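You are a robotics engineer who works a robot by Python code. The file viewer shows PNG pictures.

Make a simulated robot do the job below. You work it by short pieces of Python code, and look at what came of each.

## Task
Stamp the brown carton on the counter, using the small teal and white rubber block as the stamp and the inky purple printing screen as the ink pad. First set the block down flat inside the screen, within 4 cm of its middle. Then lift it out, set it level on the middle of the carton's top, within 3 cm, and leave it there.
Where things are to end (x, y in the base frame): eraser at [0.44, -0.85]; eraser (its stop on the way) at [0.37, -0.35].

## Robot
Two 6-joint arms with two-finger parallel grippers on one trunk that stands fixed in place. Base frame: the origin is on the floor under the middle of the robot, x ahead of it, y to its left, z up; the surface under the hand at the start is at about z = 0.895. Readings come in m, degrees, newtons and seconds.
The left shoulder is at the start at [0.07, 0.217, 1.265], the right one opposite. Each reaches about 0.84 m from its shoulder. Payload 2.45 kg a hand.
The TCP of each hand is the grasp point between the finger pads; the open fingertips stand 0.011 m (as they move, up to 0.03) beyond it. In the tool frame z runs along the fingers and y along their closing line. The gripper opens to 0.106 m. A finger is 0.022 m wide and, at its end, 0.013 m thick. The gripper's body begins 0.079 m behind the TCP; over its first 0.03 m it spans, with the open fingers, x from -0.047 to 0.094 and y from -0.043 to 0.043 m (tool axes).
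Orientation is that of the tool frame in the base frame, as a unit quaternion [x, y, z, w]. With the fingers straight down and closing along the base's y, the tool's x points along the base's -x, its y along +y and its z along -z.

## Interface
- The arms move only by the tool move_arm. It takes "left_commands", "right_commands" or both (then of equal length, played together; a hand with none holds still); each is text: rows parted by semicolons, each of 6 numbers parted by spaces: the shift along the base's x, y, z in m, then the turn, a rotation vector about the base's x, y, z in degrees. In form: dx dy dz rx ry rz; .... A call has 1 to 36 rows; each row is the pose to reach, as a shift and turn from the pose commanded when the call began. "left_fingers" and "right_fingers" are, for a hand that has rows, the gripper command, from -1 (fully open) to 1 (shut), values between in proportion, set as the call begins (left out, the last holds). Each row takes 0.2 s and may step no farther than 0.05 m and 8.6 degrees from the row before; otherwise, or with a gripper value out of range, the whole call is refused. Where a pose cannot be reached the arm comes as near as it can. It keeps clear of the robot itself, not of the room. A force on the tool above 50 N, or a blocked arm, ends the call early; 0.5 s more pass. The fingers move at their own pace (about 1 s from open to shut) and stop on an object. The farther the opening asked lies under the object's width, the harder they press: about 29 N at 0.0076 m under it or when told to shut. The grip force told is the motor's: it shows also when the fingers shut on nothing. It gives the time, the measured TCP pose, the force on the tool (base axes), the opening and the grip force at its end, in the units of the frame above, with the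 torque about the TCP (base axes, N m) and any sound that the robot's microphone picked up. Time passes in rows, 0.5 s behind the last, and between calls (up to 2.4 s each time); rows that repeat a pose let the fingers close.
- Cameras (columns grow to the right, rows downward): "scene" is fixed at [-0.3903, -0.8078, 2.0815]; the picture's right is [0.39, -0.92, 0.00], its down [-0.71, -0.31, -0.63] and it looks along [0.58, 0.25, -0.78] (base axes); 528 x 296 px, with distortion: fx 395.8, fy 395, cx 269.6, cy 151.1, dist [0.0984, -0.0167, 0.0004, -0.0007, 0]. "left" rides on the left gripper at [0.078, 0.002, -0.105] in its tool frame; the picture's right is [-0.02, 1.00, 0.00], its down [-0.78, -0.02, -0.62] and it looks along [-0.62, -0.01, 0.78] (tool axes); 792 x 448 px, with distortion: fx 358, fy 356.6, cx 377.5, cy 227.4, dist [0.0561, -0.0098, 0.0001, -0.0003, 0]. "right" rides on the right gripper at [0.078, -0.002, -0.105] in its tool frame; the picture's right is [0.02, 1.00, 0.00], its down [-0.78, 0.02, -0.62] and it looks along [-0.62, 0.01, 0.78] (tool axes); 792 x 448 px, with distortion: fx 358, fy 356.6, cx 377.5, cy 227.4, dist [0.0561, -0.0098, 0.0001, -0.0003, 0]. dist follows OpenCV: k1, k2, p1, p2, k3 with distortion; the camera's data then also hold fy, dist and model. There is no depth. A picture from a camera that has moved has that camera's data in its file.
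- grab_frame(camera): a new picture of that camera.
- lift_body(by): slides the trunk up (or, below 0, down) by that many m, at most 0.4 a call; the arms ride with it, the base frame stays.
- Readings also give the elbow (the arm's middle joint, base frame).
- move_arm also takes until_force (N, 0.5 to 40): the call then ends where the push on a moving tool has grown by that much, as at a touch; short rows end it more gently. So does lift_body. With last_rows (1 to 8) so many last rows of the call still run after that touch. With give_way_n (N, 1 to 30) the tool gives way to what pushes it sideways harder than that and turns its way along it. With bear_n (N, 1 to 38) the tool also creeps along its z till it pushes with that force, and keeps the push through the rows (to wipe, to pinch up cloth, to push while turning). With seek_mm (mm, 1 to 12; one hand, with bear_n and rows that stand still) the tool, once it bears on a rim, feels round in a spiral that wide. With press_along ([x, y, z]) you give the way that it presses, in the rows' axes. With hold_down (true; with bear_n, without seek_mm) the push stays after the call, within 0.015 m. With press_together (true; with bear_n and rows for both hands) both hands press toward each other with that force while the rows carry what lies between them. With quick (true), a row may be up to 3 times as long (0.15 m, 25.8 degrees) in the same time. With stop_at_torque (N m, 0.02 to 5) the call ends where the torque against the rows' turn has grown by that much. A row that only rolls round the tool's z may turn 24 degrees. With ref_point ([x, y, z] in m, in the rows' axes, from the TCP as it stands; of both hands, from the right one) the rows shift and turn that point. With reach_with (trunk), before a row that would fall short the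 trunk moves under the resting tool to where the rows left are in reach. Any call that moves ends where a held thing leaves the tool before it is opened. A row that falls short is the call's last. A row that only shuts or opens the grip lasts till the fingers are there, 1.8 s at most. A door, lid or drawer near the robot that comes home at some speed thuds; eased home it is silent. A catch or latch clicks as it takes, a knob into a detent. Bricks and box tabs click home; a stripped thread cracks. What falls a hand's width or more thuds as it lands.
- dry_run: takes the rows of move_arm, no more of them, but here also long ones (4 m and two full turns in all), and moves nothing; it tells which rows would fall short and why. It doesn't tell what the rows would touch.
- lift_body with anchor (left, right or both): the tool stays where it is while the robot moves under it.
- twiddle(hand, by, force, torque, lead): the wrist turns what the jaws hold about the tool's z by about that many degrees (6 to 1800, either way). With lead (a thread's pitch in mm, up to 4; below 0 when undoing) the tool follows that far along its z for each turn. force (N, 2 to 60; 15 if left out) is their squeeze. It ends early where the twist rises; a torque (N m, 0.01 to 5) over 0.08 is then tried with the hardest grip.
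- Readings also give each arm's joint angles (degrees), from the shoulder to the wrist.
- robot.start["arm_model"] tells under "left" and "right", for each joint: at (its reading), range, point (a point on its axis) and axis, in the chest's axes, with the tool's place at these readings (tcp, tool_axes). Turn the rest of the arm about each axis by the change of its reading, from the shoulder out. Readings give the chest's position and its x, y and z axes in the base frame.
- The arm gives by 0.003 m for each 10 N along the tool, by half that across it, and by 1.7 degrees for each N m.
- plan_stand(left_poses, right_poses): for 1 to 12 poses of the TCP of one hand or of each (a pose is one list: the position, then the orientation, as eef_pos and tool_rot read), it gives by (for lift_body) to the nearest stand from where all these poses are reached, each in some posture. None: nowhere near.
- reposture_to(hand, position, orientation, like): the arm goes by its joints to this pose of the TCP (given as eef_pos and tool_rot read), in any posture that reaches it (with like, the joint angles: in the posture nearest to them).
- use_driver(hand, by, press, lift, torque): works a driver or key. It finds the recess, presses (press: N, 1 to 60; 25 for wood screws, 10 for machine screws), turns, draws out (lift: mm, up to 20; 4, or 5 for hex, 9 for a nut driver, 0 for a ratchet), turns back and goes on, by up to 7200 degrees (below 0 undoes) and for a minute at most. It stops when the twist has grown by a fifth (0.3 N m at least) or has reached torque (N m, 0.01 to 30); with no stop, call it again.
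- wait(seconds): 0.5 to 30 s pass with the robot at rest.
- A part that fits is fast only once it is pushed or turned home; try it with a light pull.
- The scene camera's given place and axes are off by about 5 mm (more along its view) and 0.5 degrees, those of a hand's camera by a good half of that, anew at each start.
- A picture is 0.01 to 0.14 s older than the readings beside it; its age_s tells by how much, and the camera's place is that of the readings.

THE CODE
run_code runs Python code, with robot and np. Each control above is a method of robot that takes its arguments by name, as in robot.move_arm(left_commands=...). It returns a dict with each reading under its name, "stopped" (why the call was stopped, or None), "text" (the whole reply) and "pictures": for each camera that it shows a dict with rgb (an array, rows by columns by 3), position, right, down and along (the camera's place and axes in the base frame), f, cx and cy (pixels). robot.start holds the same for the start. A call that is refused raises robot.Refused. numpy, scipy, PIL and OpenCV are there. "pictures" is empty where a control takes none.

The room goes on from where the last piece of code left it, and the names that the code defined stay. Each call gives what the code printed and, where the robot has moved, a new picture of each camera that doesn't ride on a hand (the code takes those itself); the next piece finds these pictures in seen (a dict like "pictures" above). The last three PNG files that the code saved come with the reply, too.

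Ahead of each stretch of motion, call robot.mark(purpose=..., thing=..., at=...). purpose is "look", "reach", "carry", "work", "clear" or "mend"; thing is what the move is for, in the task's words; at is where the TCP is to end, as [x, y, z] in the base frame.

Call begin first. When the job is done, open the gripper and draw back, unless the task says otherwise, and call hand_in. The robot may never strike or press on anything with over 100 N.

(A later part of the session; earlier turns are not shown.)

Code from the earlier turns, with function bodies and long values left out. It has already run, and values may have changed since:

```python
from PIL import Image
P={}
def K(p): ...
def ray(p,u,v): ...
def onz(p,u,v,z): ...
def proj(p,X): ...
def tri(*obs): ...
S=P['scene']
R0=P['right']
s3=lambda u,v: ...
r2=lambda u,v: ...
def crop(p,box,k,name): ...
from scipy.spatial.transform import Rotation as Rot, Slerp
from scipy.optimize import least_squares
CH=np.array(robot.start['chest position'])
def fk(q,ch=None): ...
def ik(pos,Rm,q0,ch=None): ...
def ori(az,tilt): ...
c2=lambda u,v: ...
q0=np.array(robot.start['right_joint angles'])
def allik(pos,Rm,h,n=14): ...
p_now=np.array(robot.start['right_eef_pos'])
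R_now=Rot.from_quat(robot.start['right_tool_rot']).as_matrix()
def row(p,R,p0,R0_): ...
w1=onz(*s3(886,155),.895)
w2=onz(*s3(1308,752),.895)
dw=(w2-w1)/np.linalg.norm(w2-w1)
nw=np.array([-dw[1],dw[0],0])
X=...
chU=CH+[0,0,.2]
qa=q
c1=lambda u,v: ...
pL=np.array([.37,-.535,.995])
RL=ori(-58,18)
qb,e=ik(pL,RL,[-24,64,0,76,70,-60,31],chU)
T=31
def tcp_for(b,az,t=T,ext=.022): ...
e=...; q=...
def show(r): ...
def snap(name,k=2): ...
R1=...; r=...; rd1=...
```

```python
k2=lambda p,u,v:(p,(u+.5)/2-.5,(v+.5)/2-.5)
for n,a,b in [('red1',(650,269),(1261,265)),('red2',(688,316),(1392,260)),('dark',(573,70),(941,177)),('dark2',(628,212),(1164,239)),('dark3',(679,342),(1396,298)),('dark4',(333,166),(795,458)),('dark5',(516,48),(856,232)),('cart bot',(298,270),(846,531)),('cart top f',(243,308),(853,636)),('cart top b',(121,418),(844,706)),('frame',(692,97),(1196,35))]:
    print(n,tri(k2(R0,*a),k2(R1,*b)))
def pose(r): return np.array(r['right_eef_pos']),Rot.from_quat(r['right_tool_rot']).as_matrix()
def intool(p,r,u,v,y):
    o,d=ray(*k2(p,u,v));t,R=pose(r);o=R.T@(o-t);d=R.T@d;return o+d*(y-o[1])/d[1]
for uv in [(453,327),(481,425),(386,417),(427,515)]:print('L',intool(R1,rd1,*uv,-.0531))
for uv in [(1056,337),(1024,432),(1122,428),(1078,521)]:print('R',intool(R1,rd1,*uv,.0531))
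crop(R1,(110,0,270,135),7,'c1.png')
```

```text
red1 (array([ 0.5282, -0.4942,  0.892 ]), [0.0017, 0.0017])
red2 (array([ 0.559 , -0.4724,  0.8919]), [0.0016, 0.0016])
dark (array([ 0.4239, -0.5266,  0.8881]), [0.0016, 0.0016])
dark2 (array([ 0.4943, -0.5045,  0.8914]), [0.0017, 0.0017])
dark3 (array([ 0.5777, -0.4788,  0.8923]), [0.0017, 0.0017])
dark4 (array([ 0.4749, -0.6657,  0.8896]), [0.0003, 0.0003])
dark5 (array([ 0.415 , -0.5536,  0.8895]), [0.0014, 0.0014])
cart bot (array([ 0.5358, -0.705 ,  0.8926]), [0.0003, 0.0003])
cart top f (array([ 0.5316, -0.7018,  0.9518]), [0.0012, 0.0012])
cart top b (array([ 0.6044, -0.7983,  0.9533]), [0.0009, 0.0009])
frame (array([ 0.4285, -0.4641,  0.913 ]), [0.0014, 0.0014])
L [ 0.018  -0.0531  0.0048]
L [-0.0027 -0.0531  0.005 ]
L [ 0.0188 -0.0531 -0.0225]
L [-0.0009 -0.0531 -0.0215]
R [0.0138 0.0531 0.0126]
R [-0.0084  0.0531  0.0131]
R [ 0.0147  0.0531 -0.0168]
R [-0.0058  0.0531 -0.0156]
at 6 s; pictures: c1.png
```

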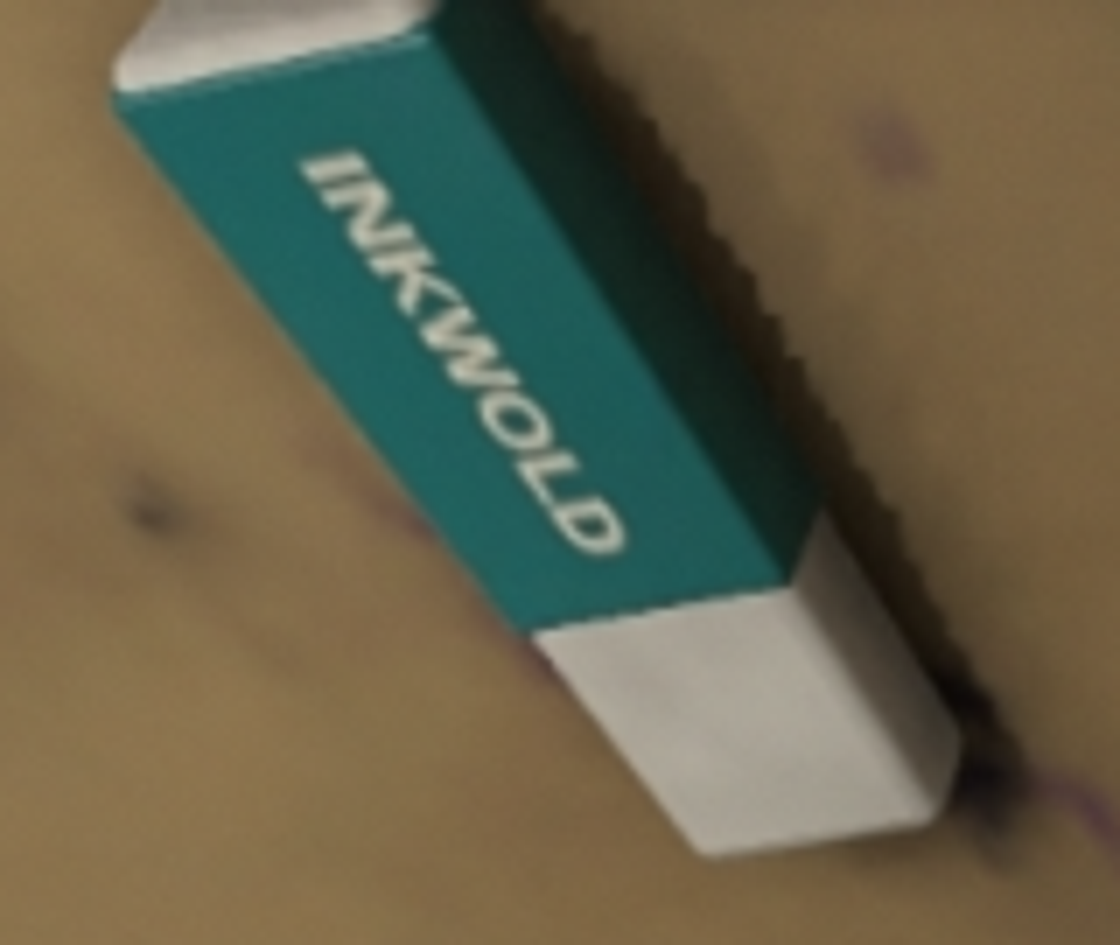

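```python
rd0=robot.start
def fix(p,r,x):
    t,R=pose(r);dR=R@Rot.from_rotvec(x[3:6],degrees=True).as_matrix()@R.T
    q=dict(p);q['position']=p['position']+R@x[:3]
    for k in('right','down','along'):q[k]=dR@p[k]
    return q
M=[((650,269),(1261,265)),((688,316),(1392,260)),((573,70),(941,177)),((628,212),(1164,239)),((679,342),(1396,298)),((333,166),(795,458)),((516,48),(856,232)),((298,270),(846,531))]
tips=[((453,327),(1,-1,0)),((481,425),(-1,-1,0)),((1056,337),(1,1,0)),((1024,432),(-1,1,0)),((386,417),(1,-1,1)),((427,515),(-1,-1,1)),((1122,428),(1,1,1)),((1078,521),(-1,1,1))]
def res(x):
    A=fix(R0,rd0,x);B=fix(R1,rd1,x);o=[x[:3]/.003,x[3:6]/.3,[(x[7]-.0105)/.001,(x[8]-.011)/.0015,(x[6]-.895)/.005]]
    for a,b in M:o.append((onz(*k2(A,*a),x[6])-onz(*k2(B,*b),x[6]))[:2]/.0012)
    t,R=pose(rd1)
    for uv,(sx,sy,j) in tips:o.append((proj(B,t+R@[sx*x[7],sy*.0531,x[8+j]])[0]-k2(B,*uv)[1:])/1.5)
    return np.concatenate(o)
s=least_squares(res,np.r_[np.zeros(6),.893,.0105,.011,-.018]);X=s.x;print(X,s.cost)
A=fix(R0,rd0,X);B=fix(R1,rd1,X);zt=X[6]
for n,a,b in [('cart top f',(243,308),(853,636)),('cart top b',(121,418),(844,706)),('frame',(692,97),(1196,35))]:print(n,tri(k2(A,*a),k2(B,*b)))
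c7=lambda u,v:(B,110+(u+.5)/7-.5,(v+.5)/7-.5)
bot=onz(*c7(828,505),zt)
for h in (.010,.011,.012,.013):print(h,onz(*c7(788,584),zt+h)-bot)
C=np.array([onz(*c7(*uv),zt+.012) for uv in [(110,85),(428,15),(935,823),(700,860)]]);print(C,C.mean(0))
for a,b in[(0,3),(1,2),(0,1),(3,2)]:d=C[b]-C[a];print(np.linalg.norm(d),np.degrees(np.arctan2(d[1],d[0])))
print('frame',[onz(*k2(A,*uv),zt+.022) for uv in[(692,97),(1116,158),(1187,0),(697,0)]])
```

```text
[-0.0066  0.0028  0.0004  0.3406  0.4821  0.2407  0.8938  0.0102  0.0096
 -0.0175] 16.88557323028186
cart top f (array([ 0.5332, -0.7026,  0.9517]), [0.0, 0.0])
cart top b (array([ 0.6071, -0.8015,  0.9511]), [0.0002, 0.0002])
frame (array([ 0.4306, -0.4656,  0.9167]), [0.0006, 0.0006])
0.01 [-0.0005 -0.0003  0.01  ]
0.011 [-0.0005  0.0005  0.011 ]
0.012 [-0.0004  0.0014  0.012 ]
0.013 [-0.0004  0.0022  0.013 ]
[[ 0.2671 -0.5777  0.9058]
 [ 0.2826 -0.5622  0.9058]
 [ 0.3242 -0.6055  0.9058]
 [ 0.3093 -0.6202  0.9058]] [ 0.2958 -0.5914  0.9058]
0.05990756509453062 -45.196322647109504
0.06006782754473854 -46.24234544861047
0.021931869453449607 45.0186954956357
0.020835255915177014 44.61682600473547
frame [array([ 0.4309, -0.4651,  0.9158]), array([ 0.4562, -0.2494,  0.9158]), array([ 0.3894, -0.2412,  0.9158]), array([ 0.3914, -0.4613,  0.9158])]
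at 6 s; pictures: none, as the robot has not moved
```

```python
from scipy.interpolate import PchipInterpolator
cur=[pL.copy(),RL.copy()]
def rows_for(way,n,ease=True):
    ps=np.array([cur[0]]+[w[0] for w in way]);Rs=Rot.from_matrix([cur[1]]+[w[1] for w in way])
    d=np.r_[0,np.cumsum(np.linalg.norm(np.diff(ps,axis=0),axis=1)+1e-6)];d/=d[-1]
    u=np.arange(1,n+1)/n
    if ease:u=.3*u+.7*(3*u**2-2*u**3)
    u=np.clip(u,0,1)
    return list(zip(PchipInterpolator(d,ps)(u),Slerp(d,Rs)(u).as_matrix()))
def txt(rs): return '; '.join(row(p,R,*cur) for p,R in rs)
def check(rs,r,ch=None):
    q=np.array(r['right_joint angles'])
    for p,R in rs:
        q,e=ik(p,R,q,np.array(r['chest position']) if ch is None else ch);print(p,q.round(0),round(e,4))
def go(rs,**kw):
    d=robot.dry_run(right_commands=txt(rs))['text'];print(d)
    if 'would fall short' in d: raise SystemExit('short')
    r=robot.move_arm(right_commands=txt(rs),**kw);show(r)
    cur[:]=[rs[-1][0].copy(),rs[-1][1].copy()]
    if r['stopped']:cur[0]=pose(r)[0]
    return r
T=31
pG,RG=tcp_for([.2958,-.5914,.9014],-45.5,T,.029);print(pG)
rs=rows_for([(pG+[0,0,.02],RG)],8);check(rs,rd1)
robot.mark(purpose='reach',thing='teal and white rubber block',at=pG.tolist())
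rd2=go(rs,right_fingers=0.22);R2=snap('r2')
```

```text
[ 0.2853 -0.5807  0.9263]
[ 0.3643 -0.5381  0.9917] [-28.  67.   0.  97.  43. -58.  74.] 0.0
[ 0.3544 -0.5434  0.986 ] [-33.  70.   0.  98.  42. -53.  77.] 0.0
[ 0.3417 -0.5503  0.9787] [-39.  73.   0.  98.  39. -47.  82.] 0.0
[ 0.3277 -0.5579  0.9706] [-45.  76.   0.  98.  34. -41.  88.] 0.0
[ 0.3136 -0.5655  0.9625] [-51.  79.   0.  98.  27. -36.  95.] 0.0
[ 0.3009 -0.5723  0.9552] [-54.  79.   0.  97.  19. -33. 101.] 0.0
[ 0.2911 -0.5777  0.9496] [-56.  77.   0.  97.  13. -31. 105.] 0.0
[ 0.2853 -0.5807  0.9463] [-56.  76.   0.  96.   9. -30. 106.] 0.0
every row is in reach
{'stopped': None, 't': 8.6, 'right_eef_pos': [0.2865, -0.5807, 0.9444], 'right_tool_rot': [0.375, 0.889, -0.102, 0.243], 'right_ft_force': [-0.2, 0.0, 0.5], 'right_grip_width': 0.0407, 'right_grasp_force': 0.1, 'right_joint angles': [-60.8, 81.4, 0.0, 97.0, 5.9, -29.3, 115.8], 'chest position': [0.0027, -0.0011, 1.4644]}
at 9 s; pictures: scene, r2.png
```

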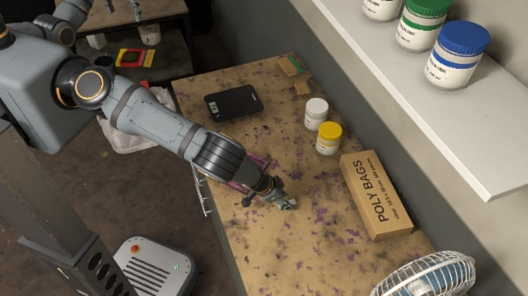

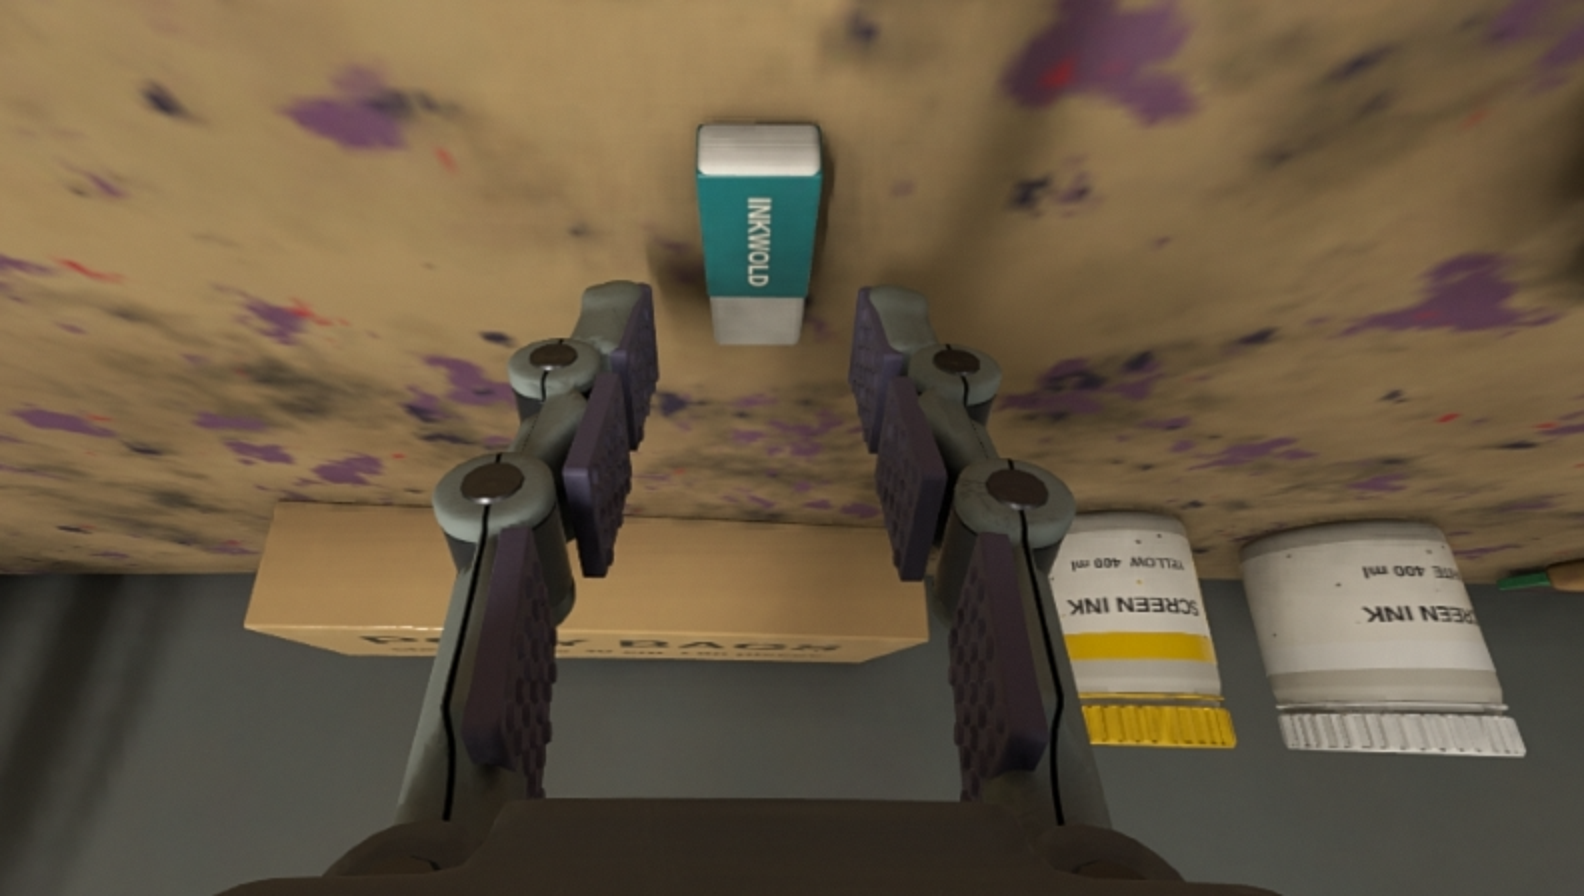

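```python
print(robot.grab_frame(camera='right').keys())
t,R=pose(rd2);print('cam in tool',R.T@(R2['position']-t))
t1,Rr1=pose(rd1);print('cam in tool',Rr1.T@(R1['position']-t1))
C2=fix(R2,rd2,X)
for n,a,b in [('red',(122,85),(446,159)),('dk',(264,146),(579,231)),('dk',(286,294),(494,338)),('p',(741,66),(1161,242)),('p',(475,41),(903,188)),('red',(128,283),(300,309)),('dk',(941,177),(1262,338)),('red',(1261,265),(1447,418)),('blk',(253,27),(696,174)),('blk',(343,8),(822,175)),('blk',(372,181),(709,296)),('blk',(445,167),(806,297)),('blk',(420,245),(716,344)),('blk',(487,235),(798,345)),('cart',(844,706),(860,662))]:
    print(n,tri(k2(B,*a),k2(C2,*b)))
for uv in [(652,286),(659,380)]:print('L',intool(C2,rd2,*uv,-.02035))
for uv in [(858,290),(848,383)]:print('R',intool(C2,rd2,*uv,.02035))
def intoolx(p,r,u,v,x):
    o,d=ray(*k2(p,u,v));t,R=pose(r);o=R.T@(o-t);d=R.T@d;return o+d*(x-o[0])/d[0]
for uv,x in [((652,286),.0102),((659,380),-.0102),((858,290),.0102),((848,383),-.0102)]:w=intoolx(C2,rd2,*uv,x);print(w,t+R@w)
print('carton far corner',tri(k2(C2,244,627),c2(453,835)),onz(*k2(C2,275,503),zt),tri(k2(C2,340,656),c2(752,770)))
```

```text
dict_keys(['stopped', 'text', 'taken', 'pictures'])
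cam in tool [ 0.0779 -0.0032 -0.106 ]
cam in tool [ 0.0784 -0.0029 -0.1044]
red (array([ 0.2398, -0.618 ,  0.8966]), [0.0006, 0.0006])
dk (array([ 0.2686, -0.6178,  0.8963]), [0.0005, 0.0005])
dk (array([ 0.2776, -0.6756,  0.8955]), [0.0005, 0.0005])
p (array([ 0.362 , -0.5301,  0.8948]), [0.0005, 0.0005])
p (array([ 0.3071, -0.5599,  0.8956]), [0.0003, 0.0003])
red (array([ 0.2365, -0.6983,  0.8956]), [0.0004, 0.0004])
dk (array([ 0.424 , -0.5251,  0.895 ]), [0.0008, 0.0008])
red (array([ 0.5316, -0.4963,  0.892 ]), [0.0005, 0.0005])
blk (array([ 0.2679, -0.577 ,  0.907 ]), [0.0002, 0.0002])
blk (array([ 0.2833, -0.5614,  0.9073]), [0.0004, 0.0004])
blk (array([ 0.2948, -0.604 ,  0.9063]), [0.0003, 0.0003])
blk (array([ 0.3095, -0.5881,  0.9071]), [0.0006, 0.0006])
blk (array([ 0.3095, -0.6181,  0.9069]), [0.0005, 0.0005])
blk (array([ 0.3242, -0.6036,  0.9069]), [0.0006, 0.0006])
cart (array([ 0.6071, -0.8012,  0.9506]), [0.0007, 0.0007])
L [ 0.0099 -0.0204  0.0278]
L [-0.0118 -0.0204  0.0276]
R [0.0108 0.0204 0.026 ]
R [-0.0098  0.0204  0.0246]
[ 0.0102 -0.0203  0.0272] [ 0.2755 -0.5984  0.9158]
[-0.0102 -0.02    0.025 ] [ 0.2872 -0.61    0.9281]
[0.0102 0.0206 0.0273] [ 0.3048 -0.57    0.9157]
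[-0.0102  0.0204  0.0252] [ 0.3162 -0.5819  0.9279]
carton far corner (array([ 0.2782, -0.8815,  0.9546]), [0.0003, 0.0003]) [ 0.2799 -0.9009  0.8938] (array([ 0.3487, -0.9811,  0.9561]), [0.003, 0.003])
at 9 s; pictures: none, as the robot has not moved
```

```python
pG=np.array([.2855,-.5803,.9272])
r=go(rows_for([(pG,RG)],4),until_force=4)
if not r['stopped'] and abs(r['right_eef_pos'][2]-.9268)<.0016:
    rd3=go([(cur[0].copy(),RG)]*2,right_fingers=0.8);R3=snap('r3')
```

```text
every row is in reach
{'stopped': None, 't': 10.0, 'right_eef_pos': [0.2843, -0.5801, 0.9278], 'right_tool_rot': [0.372, 0.889, -0.105, 0.246], 'right_ft_force': [0.1, 0.0, 0.0], 'right_grip_width': 0.0407, 'right_grasp_force': 0.0, 'right_joint angles': [-49.7, 66.6, 0.0, 93.5, 12.2, -31.0, 92.4], 'chest position': [0.0043, -0.0014, 1.462]}
every row is in reach
{'stopped': None, 't': 10.9, 'right_eef_pos': [0.284, -0.5796, 0.928], 'right_tool_rot': [0.373, 0.889, -0.105, 0.245], 'right_ft_force': [-0.1, -0.2, -0.8], 'right_grip_width': 0.022, 'right_grasp_force': 28.6, 'right_joint angles': [-49.9, 66.8, 0.0, 93.7, 12.2, -31.1, 92.6], 'chest position': [0.0044, -0.0014, 1.462]}
at 11 s; pictures: scene, r3.png
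```

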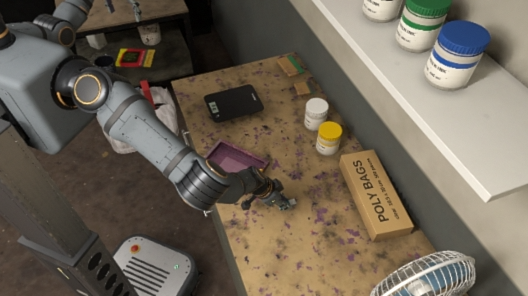

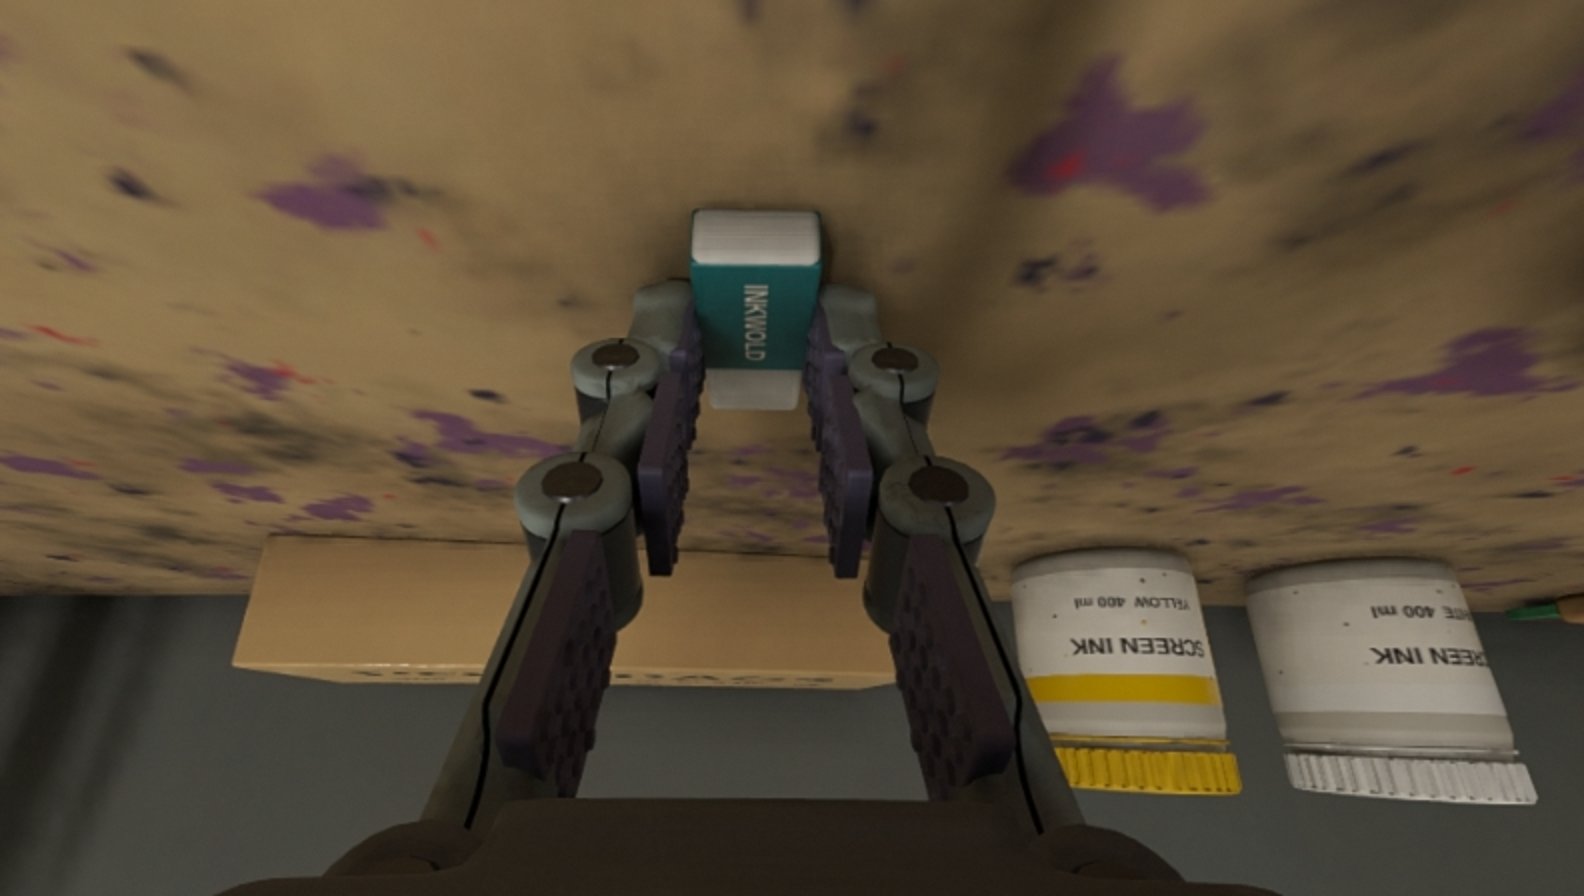

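```python
off=np.array([.2961,-.5900,.8955])-pose(rd3)[0];print('block bottom centre from TCP',off)
pS=np.array([.367,-.346,.8955])-off;print(pS)
way=[(np.array([.289,-.577,.940]),RG),(np.array([.33,-.535,.968]),RG),(np.array([.352,-.472,.992]),RG),(np.array([pS[0],-.385,.992]),RG),(pS+[0,-.004,.04],RG),(pS+[0,0,.016],RG)]
rs=rows_for(way,16);check(rs,rd3)
robot.mark(purpose='carry',thing='teal and white rubber block, into the printing screen',at=pS.tolist())
rd4=go(rs);R4=snap('r4')
```

```text
block bottom centre from TCP [ 0.0121 -0.0104 -0.0325]
[ 0.3549 -0.3356  0.928 ]
[ 0.2874 -0.5785  0.9357] [-52.  70.   0.  95.  12. -31.  96.] 0.0
[ 0.2921 -0.5742  0.9445] [-54.  74.   0.  97.  11. -32. 102.] 0.0
[ 0.3025 -0.5651  0.9527] [-54.  77.   0.  99.  12. -34. 104.] 0.0
[ 0.3174 -0.5511  0.9604] [-51.  75.   0. 101.  15. -37.  99.] 0.0
[ 0.3305 -0.534   0.9685] [-47.  73.   0. 104.  16. -42.  95.] 0.0
[ 0.3405 -0.514   0.9791] [-45.  71.   0. 107.  17. -47.  93.] 0.0
[ 0.3489 -0.4906  0.989 ] [-42.  68.   0. 111.  17. -52.  90.] 0.0
[ 0.3524 -0.4658  0.992 ] [-39.  61.   0. 114.  14. -58.  85.] 0.0
[ 0.3537 -0.4395  0.992 ] [-36.  52.   0. 116.  10. -63.  79.] 0.0
[ 0.3546 -0.4132  0.992 ] [-33.  43.   0. 118.   5. -68.  74.] 0.0
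[ 0.3549 -0.3891  0.992 ] [-32.  35.   0. 120.   0. -71.  68.] 0.0
[ 0.3549 -0.366   0.9879] [-30.  26.   0. 120.  -5. -72.  63.] 0.0
[ 0.3549 -0.3467  0.9769] [-29.  17.   0. 119. -11. -71.  59.] 0.0
[ 0.3549 -0.3388  0.9657] [-29.  14.   0. 117. -14. -69.  57.] 0.0
[ 0.3549 -0.3362  0.9534] [-28.  12.   0. 115. -15. -67.  57.] 0.0
[ 0.3549 -0.3356  0.944 ] [-28.  11.   0. 113. -16. -65.  57.] 0.0
every row is in reach
{'stopped': None, 't': 15.7, 'right_eef_pos': [0.3562, -0.3361, 0.9444], 'right_tool_rot': [0.373, 0.889, -0.105, 0.245], 'right_ft_force': [0.6, 0.9, -0.2], 'right_grip_width': 0.022, 'right_grasp_force': 28.6, 'right_joint angles': [-28.3, 11.3, 0.0, 113.2, -15.8, -65.7, 56.8], 'chest position': [0.0043, -0.0009, 1.4619]}
at 16 s; pictures: scene, r4.png
```

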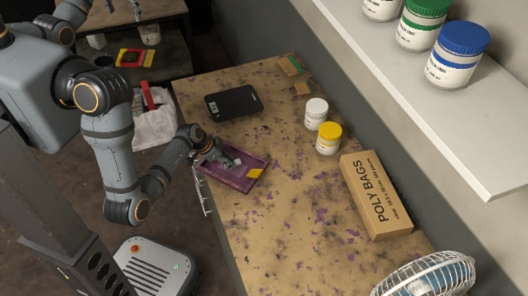

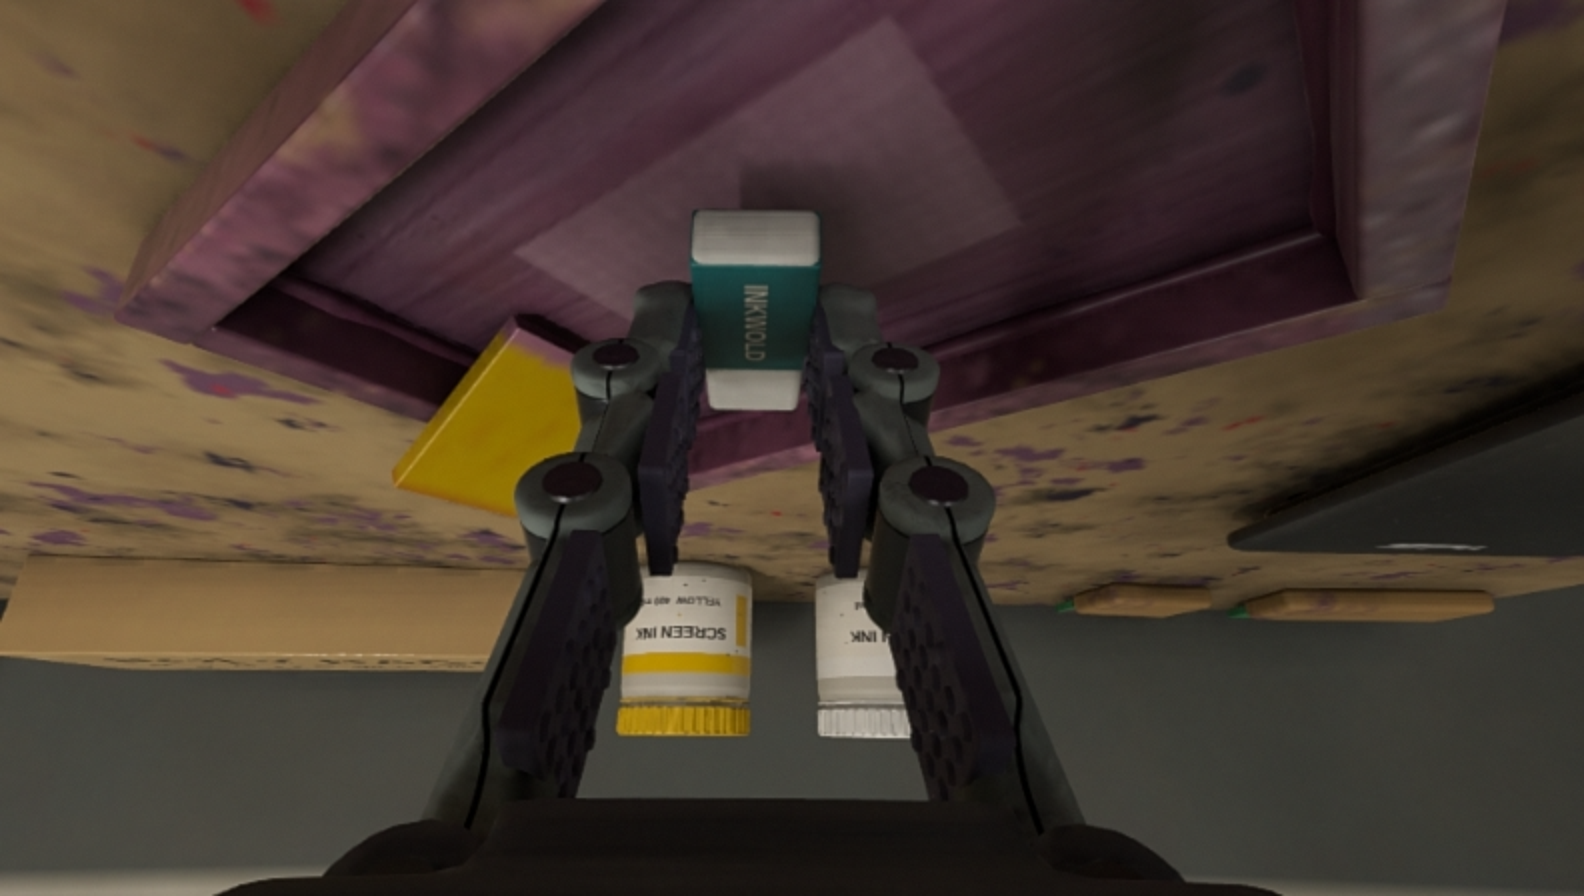

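```python
C4=fix(R4,rd4,X)
a,b=onz(*k2(C4,114,318),.917),onz(*k2(C4,1447,308),.917);print('frame diag',a,b,(a+b)/2)
a,b=onz(*k2(C4,514,253),.897),onz(*k2(C4,1022,223),.897);print('patch',(a+b)/2,'block',pose(rd4)[0]+off)
rd5=go(rows_for([(pS+[0,0,-.002],RG)],9,ease=False),until_force=3);R5=snap('r5')
print(rd5['text'])
```

```text
frame diag [ 0.2745 -0.4423  0.917 ] [ 0.4531 -0.2477  0.917 ] [ 0.3638 -0.345   0.917 ]
patch [ 0.3648 -0.3449  0.897 ] block [ 0.3683 -0.3465  0.9119]
every row is in reach
{'stopped': "stopped in row 9 (right hand): the force on the tool changed by as much as was asked; the commanded pose now lies on the row's line, as far along as the tool got", 't': 18.2, 'right_eef_pos': [0.355, -0.3348, 0.9281], 'right_tool_rot': [0.373, 0.889, -0.105, 0.245], 'right_ft_force': [0.0, -0.3, -0.4], 'right_grip_width': 0.022, 'right_grasp_force': 29.0, 'right_joint angles': [-27.8, 10.1, 0.0, 110.1, -16.9, -63.2, 57.1], 'chest position': [0.0044, -0.0008, 1.4618]}
t: 18.2
left_eef_pos: [0.6416, 0.217, 1.2145]
left_tool_rot: [0.0, 1.0, 0.001, 0.0]
left_ft_force: [-0.4, 0.9, 0.3]
left_wrist_torque: [-0.02, 0.0, 0.0]
left_grip_width: 0.1062
left_grasp_force: 0.0
left_joint angles: [56.3, 0.0, 0.0, 59.2, -0.1, -115.5, 0.0]
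left_elbow: [0.3356, 0.2142, 1.3223]
right_eef_pos: [0.355, -0.3348, 0.9281]
right_tool_rot: [0.373, 0.889, -0.105, 0.245]
right_ft_force: [0.0, -0.3, -0.4]
right_wrist_torque: [-0.01, -0.01, -0.03]
right_grip_width: 0.022
right_grasp_force: 29.0
right_joint angles: [-27.8, 10.1, 0.0, 110.1, -16.9, -63.2, 57.1]
right_elbow: [-0.039, -0.2698, 1.1903]
right joints allow a turn about the tool's z of: [110.0, -230.0]
trunk travel left (down, up): [-0.936, 0.004]
chest position: [0.0044, -0.0008, 1.4618]
chest axes: [[1.0, 0.0, -0.0026], [0.0, 1.0, 0.0002], [0.0026, -0.0002, 1.0]]
stopped in row 9 (right hand): the force on the tool changed by as much as was asked; the commanded pose now lies on the row's line, as far along as the tool got
at 18 s; pictures: scene, r5.png
```

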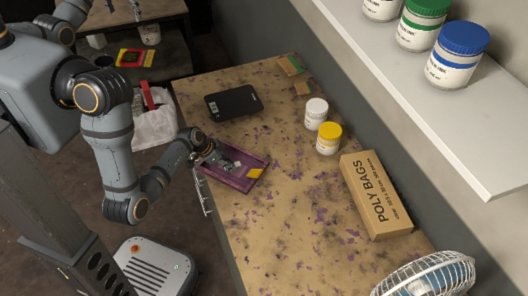

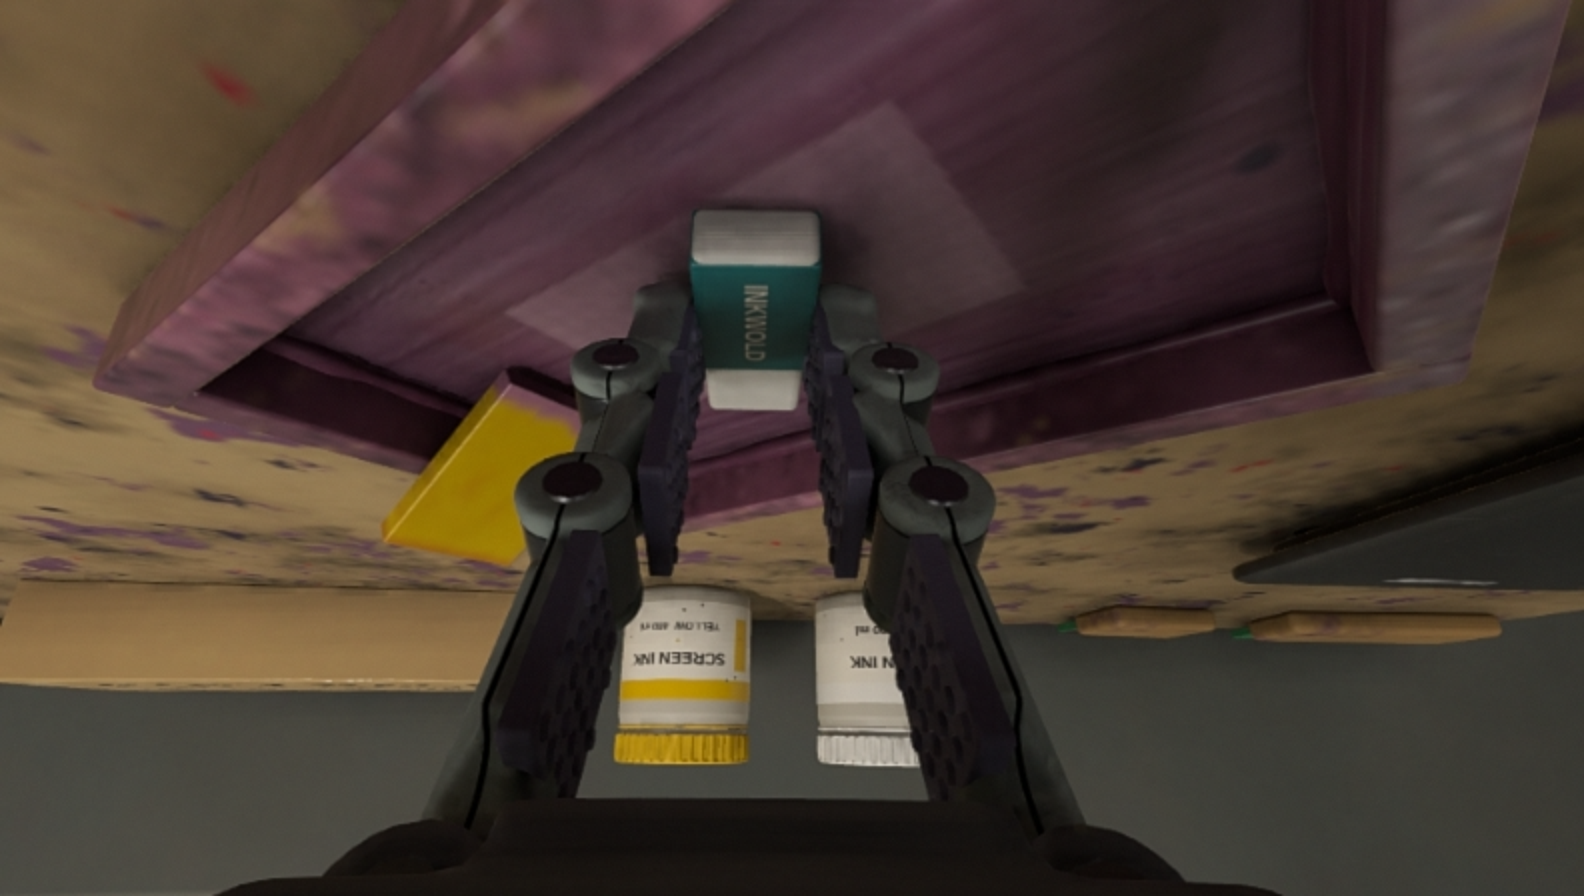

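```python
robot.mark(purpose='work',thing='teal and white rubber block, set down flat in the screen to ink it',at=cur[0].tolist())
rd6=go([(cur[0].copy(),RG)]*4,right_fingers=0.35);R6=snap('r6')
```

```text
every row is in reach
{'stopped': None, 't': 19.6, 'right_eef_pos': [0.3557, -0.3358, 0.9289], 'right_tool_rot': [0.374, 0.889, -0.106, 0.244], 'right_ft_force': [-0.1, 1.0, 0.1], 'right_grip_width': 0.0347, 'right_grasp_force': 0.1, 'right_joint angles': [-27.7, 10.3, 0.0, 110.1, -16.7, -63.3, 57.1], 'chest position': [0.0043, -0.0008, 1.4619]}
at 20 s; pictures: scene, r6.png
```

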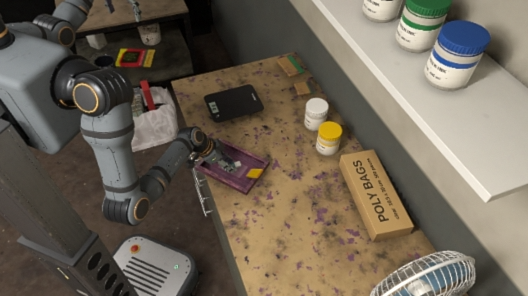

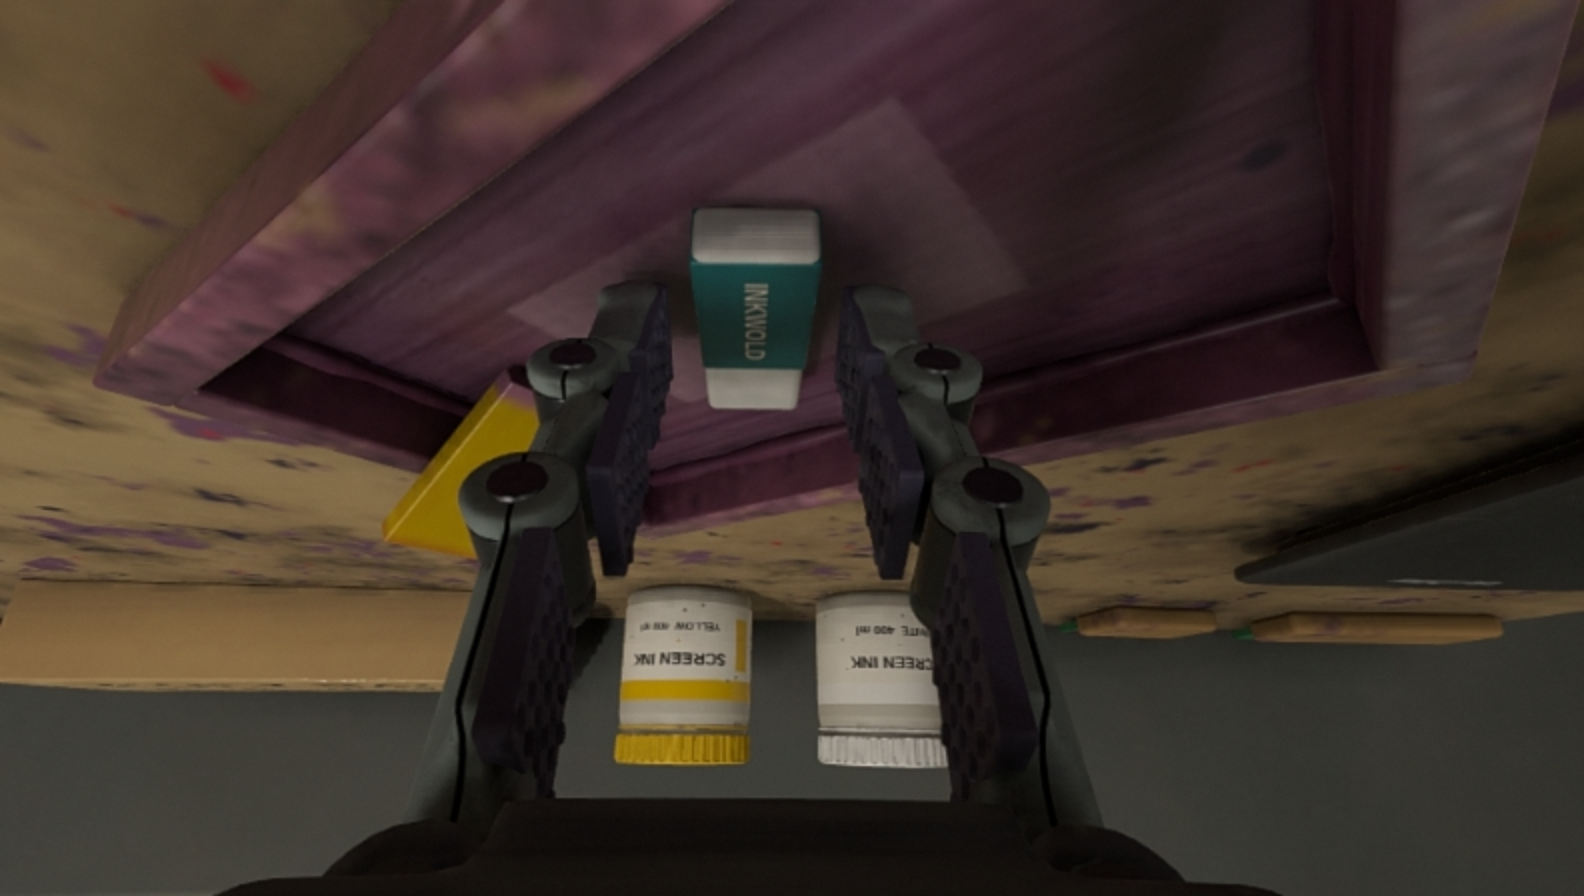

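```python
ch=np.array(rd6['chest position'])
for az in (-54,-62):
    RC=ori(az,T);offC=Rot.from_euler('z',az+45.5,degrees=True).apply(off)
    pC=np.array([.44,-.846,.953])-offC;print(az,pC)
    for W in ([.44,-.76,1.012],[.45,-.76,1.012],[.44,-.77,1.012],pC+[0,0,.025],pC):
        o=[]
        for dh in (0,-.15,-.18,-.2):
            q,e=ik(np.array(W),RC,[10,60,0,50,45,-55,20],ch+[0,0,dh]);o.append((dh,int(q[1]),int(q[3]),round(float(e),3)))
        print(np.array(W),o)
```

```text
-54 [ 0.4296 -0.8339  0.9855]
[ 0.44  -0.76   1.012] [(0, 52, 37, 0.0), (-0.15, 76, 63, 0.0), (-0.18, 84, 65, 0.0), (-0.2, 90, 66, 0.002)]
[ 0.45  -0.76   1.012] [(0, 50, 32, 0.0), (-0.15, 71, 61, 0.0), (-0.18, 76, 63, 0.0), (-0.2, 79, 64, 0.0)]
[ 0.44  -0.77   1.012] [(0, 51, 30, 0.0), (-0.15, 73, 60, 0.0), (-0.18, 79, 62, 0.0), (-0.2, 83, 63, 0.0)]
[ 0.4296 -0.8339  1.0105] [(0, 52, 10, 0.032), (-0.15, 62, 29, 0.0), (-0.18, 65, 34, 0.0), (-0.2, 66, 36, 0.0)]
[ 0.4296 -0.8339  0.9855] [(0, 51, 10, 0.041), (-0.15, 60, 22, 0.0), (-0.18, 63, 30, 0.0), (-0.2, 65, 33, 0.0)]
-62 [ 0.4314 -0.8326  0.9855]
[ 0.44  -0.76   1.012] [(0, 50, 36, 0.0), (-0.15, 72, 63, 0.0), (-0.18, 76, 65, 0.0), (-0.2, 80, 66, 0.0)]
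[ 0.45  -0.76   1.012] [(0, 49, 31, 0.0), (-0.15, 68, 61, 0.0), (-0.18, 71, 63, 0.0), (-0.2, 73, 64, 0.0)]
[ 0.44  -0.77   1.012] [(0, 50, 29, 0.0), (-0.15, 70, 60, 0.0), (-0.18, 74, 62, 0.0), (-0.2, 76, 63, 0.0)]
[ 0.4314 -0.8326  1.0105] [(0, 51, 10, 0.031), (-0.15, 61, 30, 0.0), (-0.18, 63, 35, 0.0), (-0.2, 64, 37, 0.0)]
[ 0.4314 -0.8326  0.9855] [(0, 50, 10, 0.041), (-0.15, 58, 23, 0.0), (-0.18, 61, 31, 0.0), (-0.2, 63, 34, 0.0)]
at 20 s; pictures: none, as the robot has not moved
```

```python
robot.mark(purpose='carry',thing='teal and white rubber block, onto the brown carton',at=pC.tolist())
rd7=go([(cur[0].copy(),RG)]*2,right_fingers=0.8)
assert .019<rd7['right_grip_width']<.024 and rd7['right_grasp_force']>20
W=np.array([.44,-.762,1.012]);p0=cur[0].copy()
way=[(p0+[0,0,.03],RG),(p0+[.006,-.02,.062],ori(-46.5,T)),(np.array([.385,-.42,1.005]),ori(-50,T)),(np.array([.425,-.56,1.012]),ori(-57,T)),(W,RC)]
rs=rows_for(way,18);check(rs,rd7)
rd8=go(rs);R8=snap('r8')
```

```text
every row is in reach
{'stopped': None, 't': 20.6, 'right_eef_pos': [0.3554, -0.3355, 0.9291], 'right_tool_rot': [0.374, 0.888, -0.102, 0.247], 'right_ft_force': [0.9, 0.4, 0.1], 'right_grip_width': 0.022, 'right_grasp_force': 28.7, 'right_joint angles': [-28.1, 10.5, 0.0, 110.3, -16.6, -62.8, 57.4], 'chest position': [0.0043, -0.0008, 1.4619]}
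[ 0.355  -0.3348  0.9398] [-28.  11.   0. 112. -16. -65.  57.] 0.0
[ 0.355  -0.3348  0.9562] [-28.  12.   0. 115. -15. -68.  57.] 0.0
[ 0.3571 -0.3421  0.9773] [-29.  16.   0. 119. -12. -71.  58.] 0.0
[ 0.3627 -0.36    0.9926] [-28.  23.   0. 120.  -7. -74.  62.] 0.0
[ 0.3726 -0.3861  1.0002] [-26.  31.   0. 119.  -1. -75.  67.] 0.0
[ 0.3844 -0.4181  1.0048] [-25.  39.   0. 115.   6. -74.  71.] 0.0
[ 0.3954 -0.4505  1.0075] [-23.  45.   0. 111.  11. -72.  73.] 0.0
[ 0.4069 -0.4846  1.0098] [-21.  50.   0. 106.  16. -69.  74.] 0.0
[ 0.4172 -0.5198  1.0113] [-18.  53.   0. 101.  20. -67.  73.] 0.0
[ 0.4244 -0.5553  1.012 ] [-16.  55.   0.  94.  24. -64.  71.] 0.0
[ 0.4286 -0.5904  1.012 ] [-13.  56.   0.  88.  27. -61.  67.] 0.0
[ 0.4323 -0.6242  1.012 ] [-10.  56.   0.  81.  30. -58.  62.] 0.0
[ 0.4352 -0.6562  1.012 ] [ -5.  56.   0.  74.  32. -56.  57.] 0.0
[ 0.4374 -0.6856  1.012 ] [ -0.  55.   0.  66.  33. -54.  50.] 0.0
[ 0.4388 -0.7117  1.012 ] [  6.  54.   0.  58.  34. -52.  44.] 0.0
[ 0.4396 -0.7336  1.012 ] [ 12.  52.   0.  50.  34. -50.  38.] 0.0
[ 0.4399 -0.7506  1.012 ] [ 17.  52.   0.  42.  34. -49.  33.] 0.0
[ 0.44  -0.762  1.012] [ 22.  51.   0.  35.  33. -47.  29.] 0.0
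every row is in reach
{'stopped': 'stopped in row 8 (right hand): the held thing left the tool; the commanded pose is now the measured one', 't': 22.7, 'right_eef_pos': [0.3968, -0.4544, 1.0087], 'right_tool_rot': [0.421, 0.867, -0.115, 0.239], 'right_ft_force': [0.5, 0.3, 0.2], 'right_grip_width': 0.0109, 'right_grasp_force': 0.1, 'right_joint angles': [-23.8, 46.8, 0.0, 111.8, 12.4, -71.4, 74.8], 'chest position': [0.0043, -0.0013, 1.4619]}
at 23 s; pictures: scene, r8.png
```

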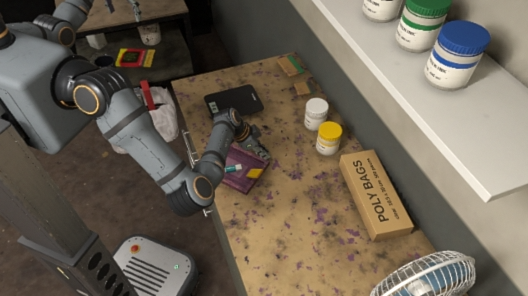

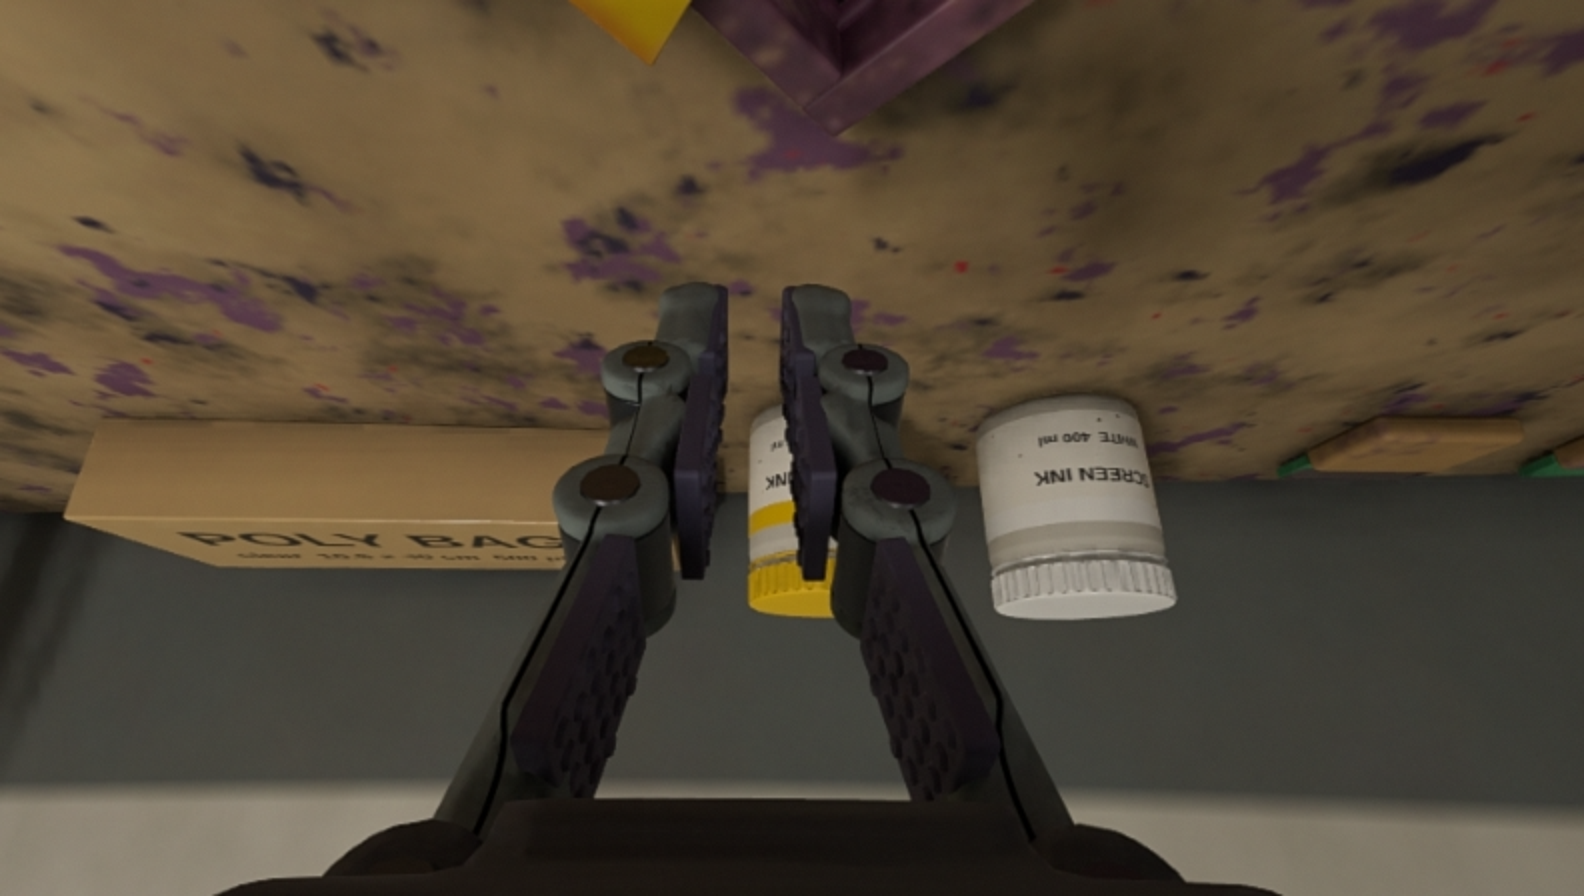

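```python
print(rd8['text'])
cur[:]=list(pose(rd8))
ims=[robot.grab_frame(camera='scene')['pictures']['scene'] for i in range(4)]
S2=dict(ims[0]);S2['rgb']=np.mean([i['rgb'] for i in ims],0).astype(np.uint8)
crop(S2,(185,135,315,225),10,'c1.png')
```

```text
t: 22.7
left_eef_pos: [0.641, 0.2167, 1.2147]
left_tool_rot: [0.0, 1.0, 0.001, 0.0]
left_ft_force: [0.1, 0.0, 0.1]
left_wrist_torque: [-0.01, -0.01, 0.01]
left_grip_width: 0.1062
left_grasp_force: 0.0
left_joint angles: [56.2, 0.0, 0.0, 59.4, -0.1, -115.6, 0.0]
left_elbow: [0.3355, 0.2186, 1.3232]
right_eef_pos: [0.3968, -0.4544, 1.0087]
right_tool_rot: [0.421, 0.867, -0.115, 0.239]
right_ft_force: [0.5, 0.3, 0.2]
right_wrist_torque: [0.03, 0.0, 0.02]
right_grip_width: 0.0109
right_grasp_force: 0.1
right_joint angles: [-23.8, 46.8, 0.0, 111.8, 12.4, -71.4, 74.8]
right_elbow: [0.0139, -0.4306, 1.2638]
right joints allow a turn about the tool's z of: [90.0, -240.0]
trunk travel left (down, up): [-0.936, 0.004]
chest position: [0.0043, -0.0013, 1.4619]
chest axes: [[1.0, 0.0, -0.0026], [0.0, 1.0, 0.0006], [0.0026, -0.0006, 1.0]]
stopped in row 8 (right hand): the held thing left the tool; the commanded pose is now the measured one
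at 23 s; pictures: c1.png
```

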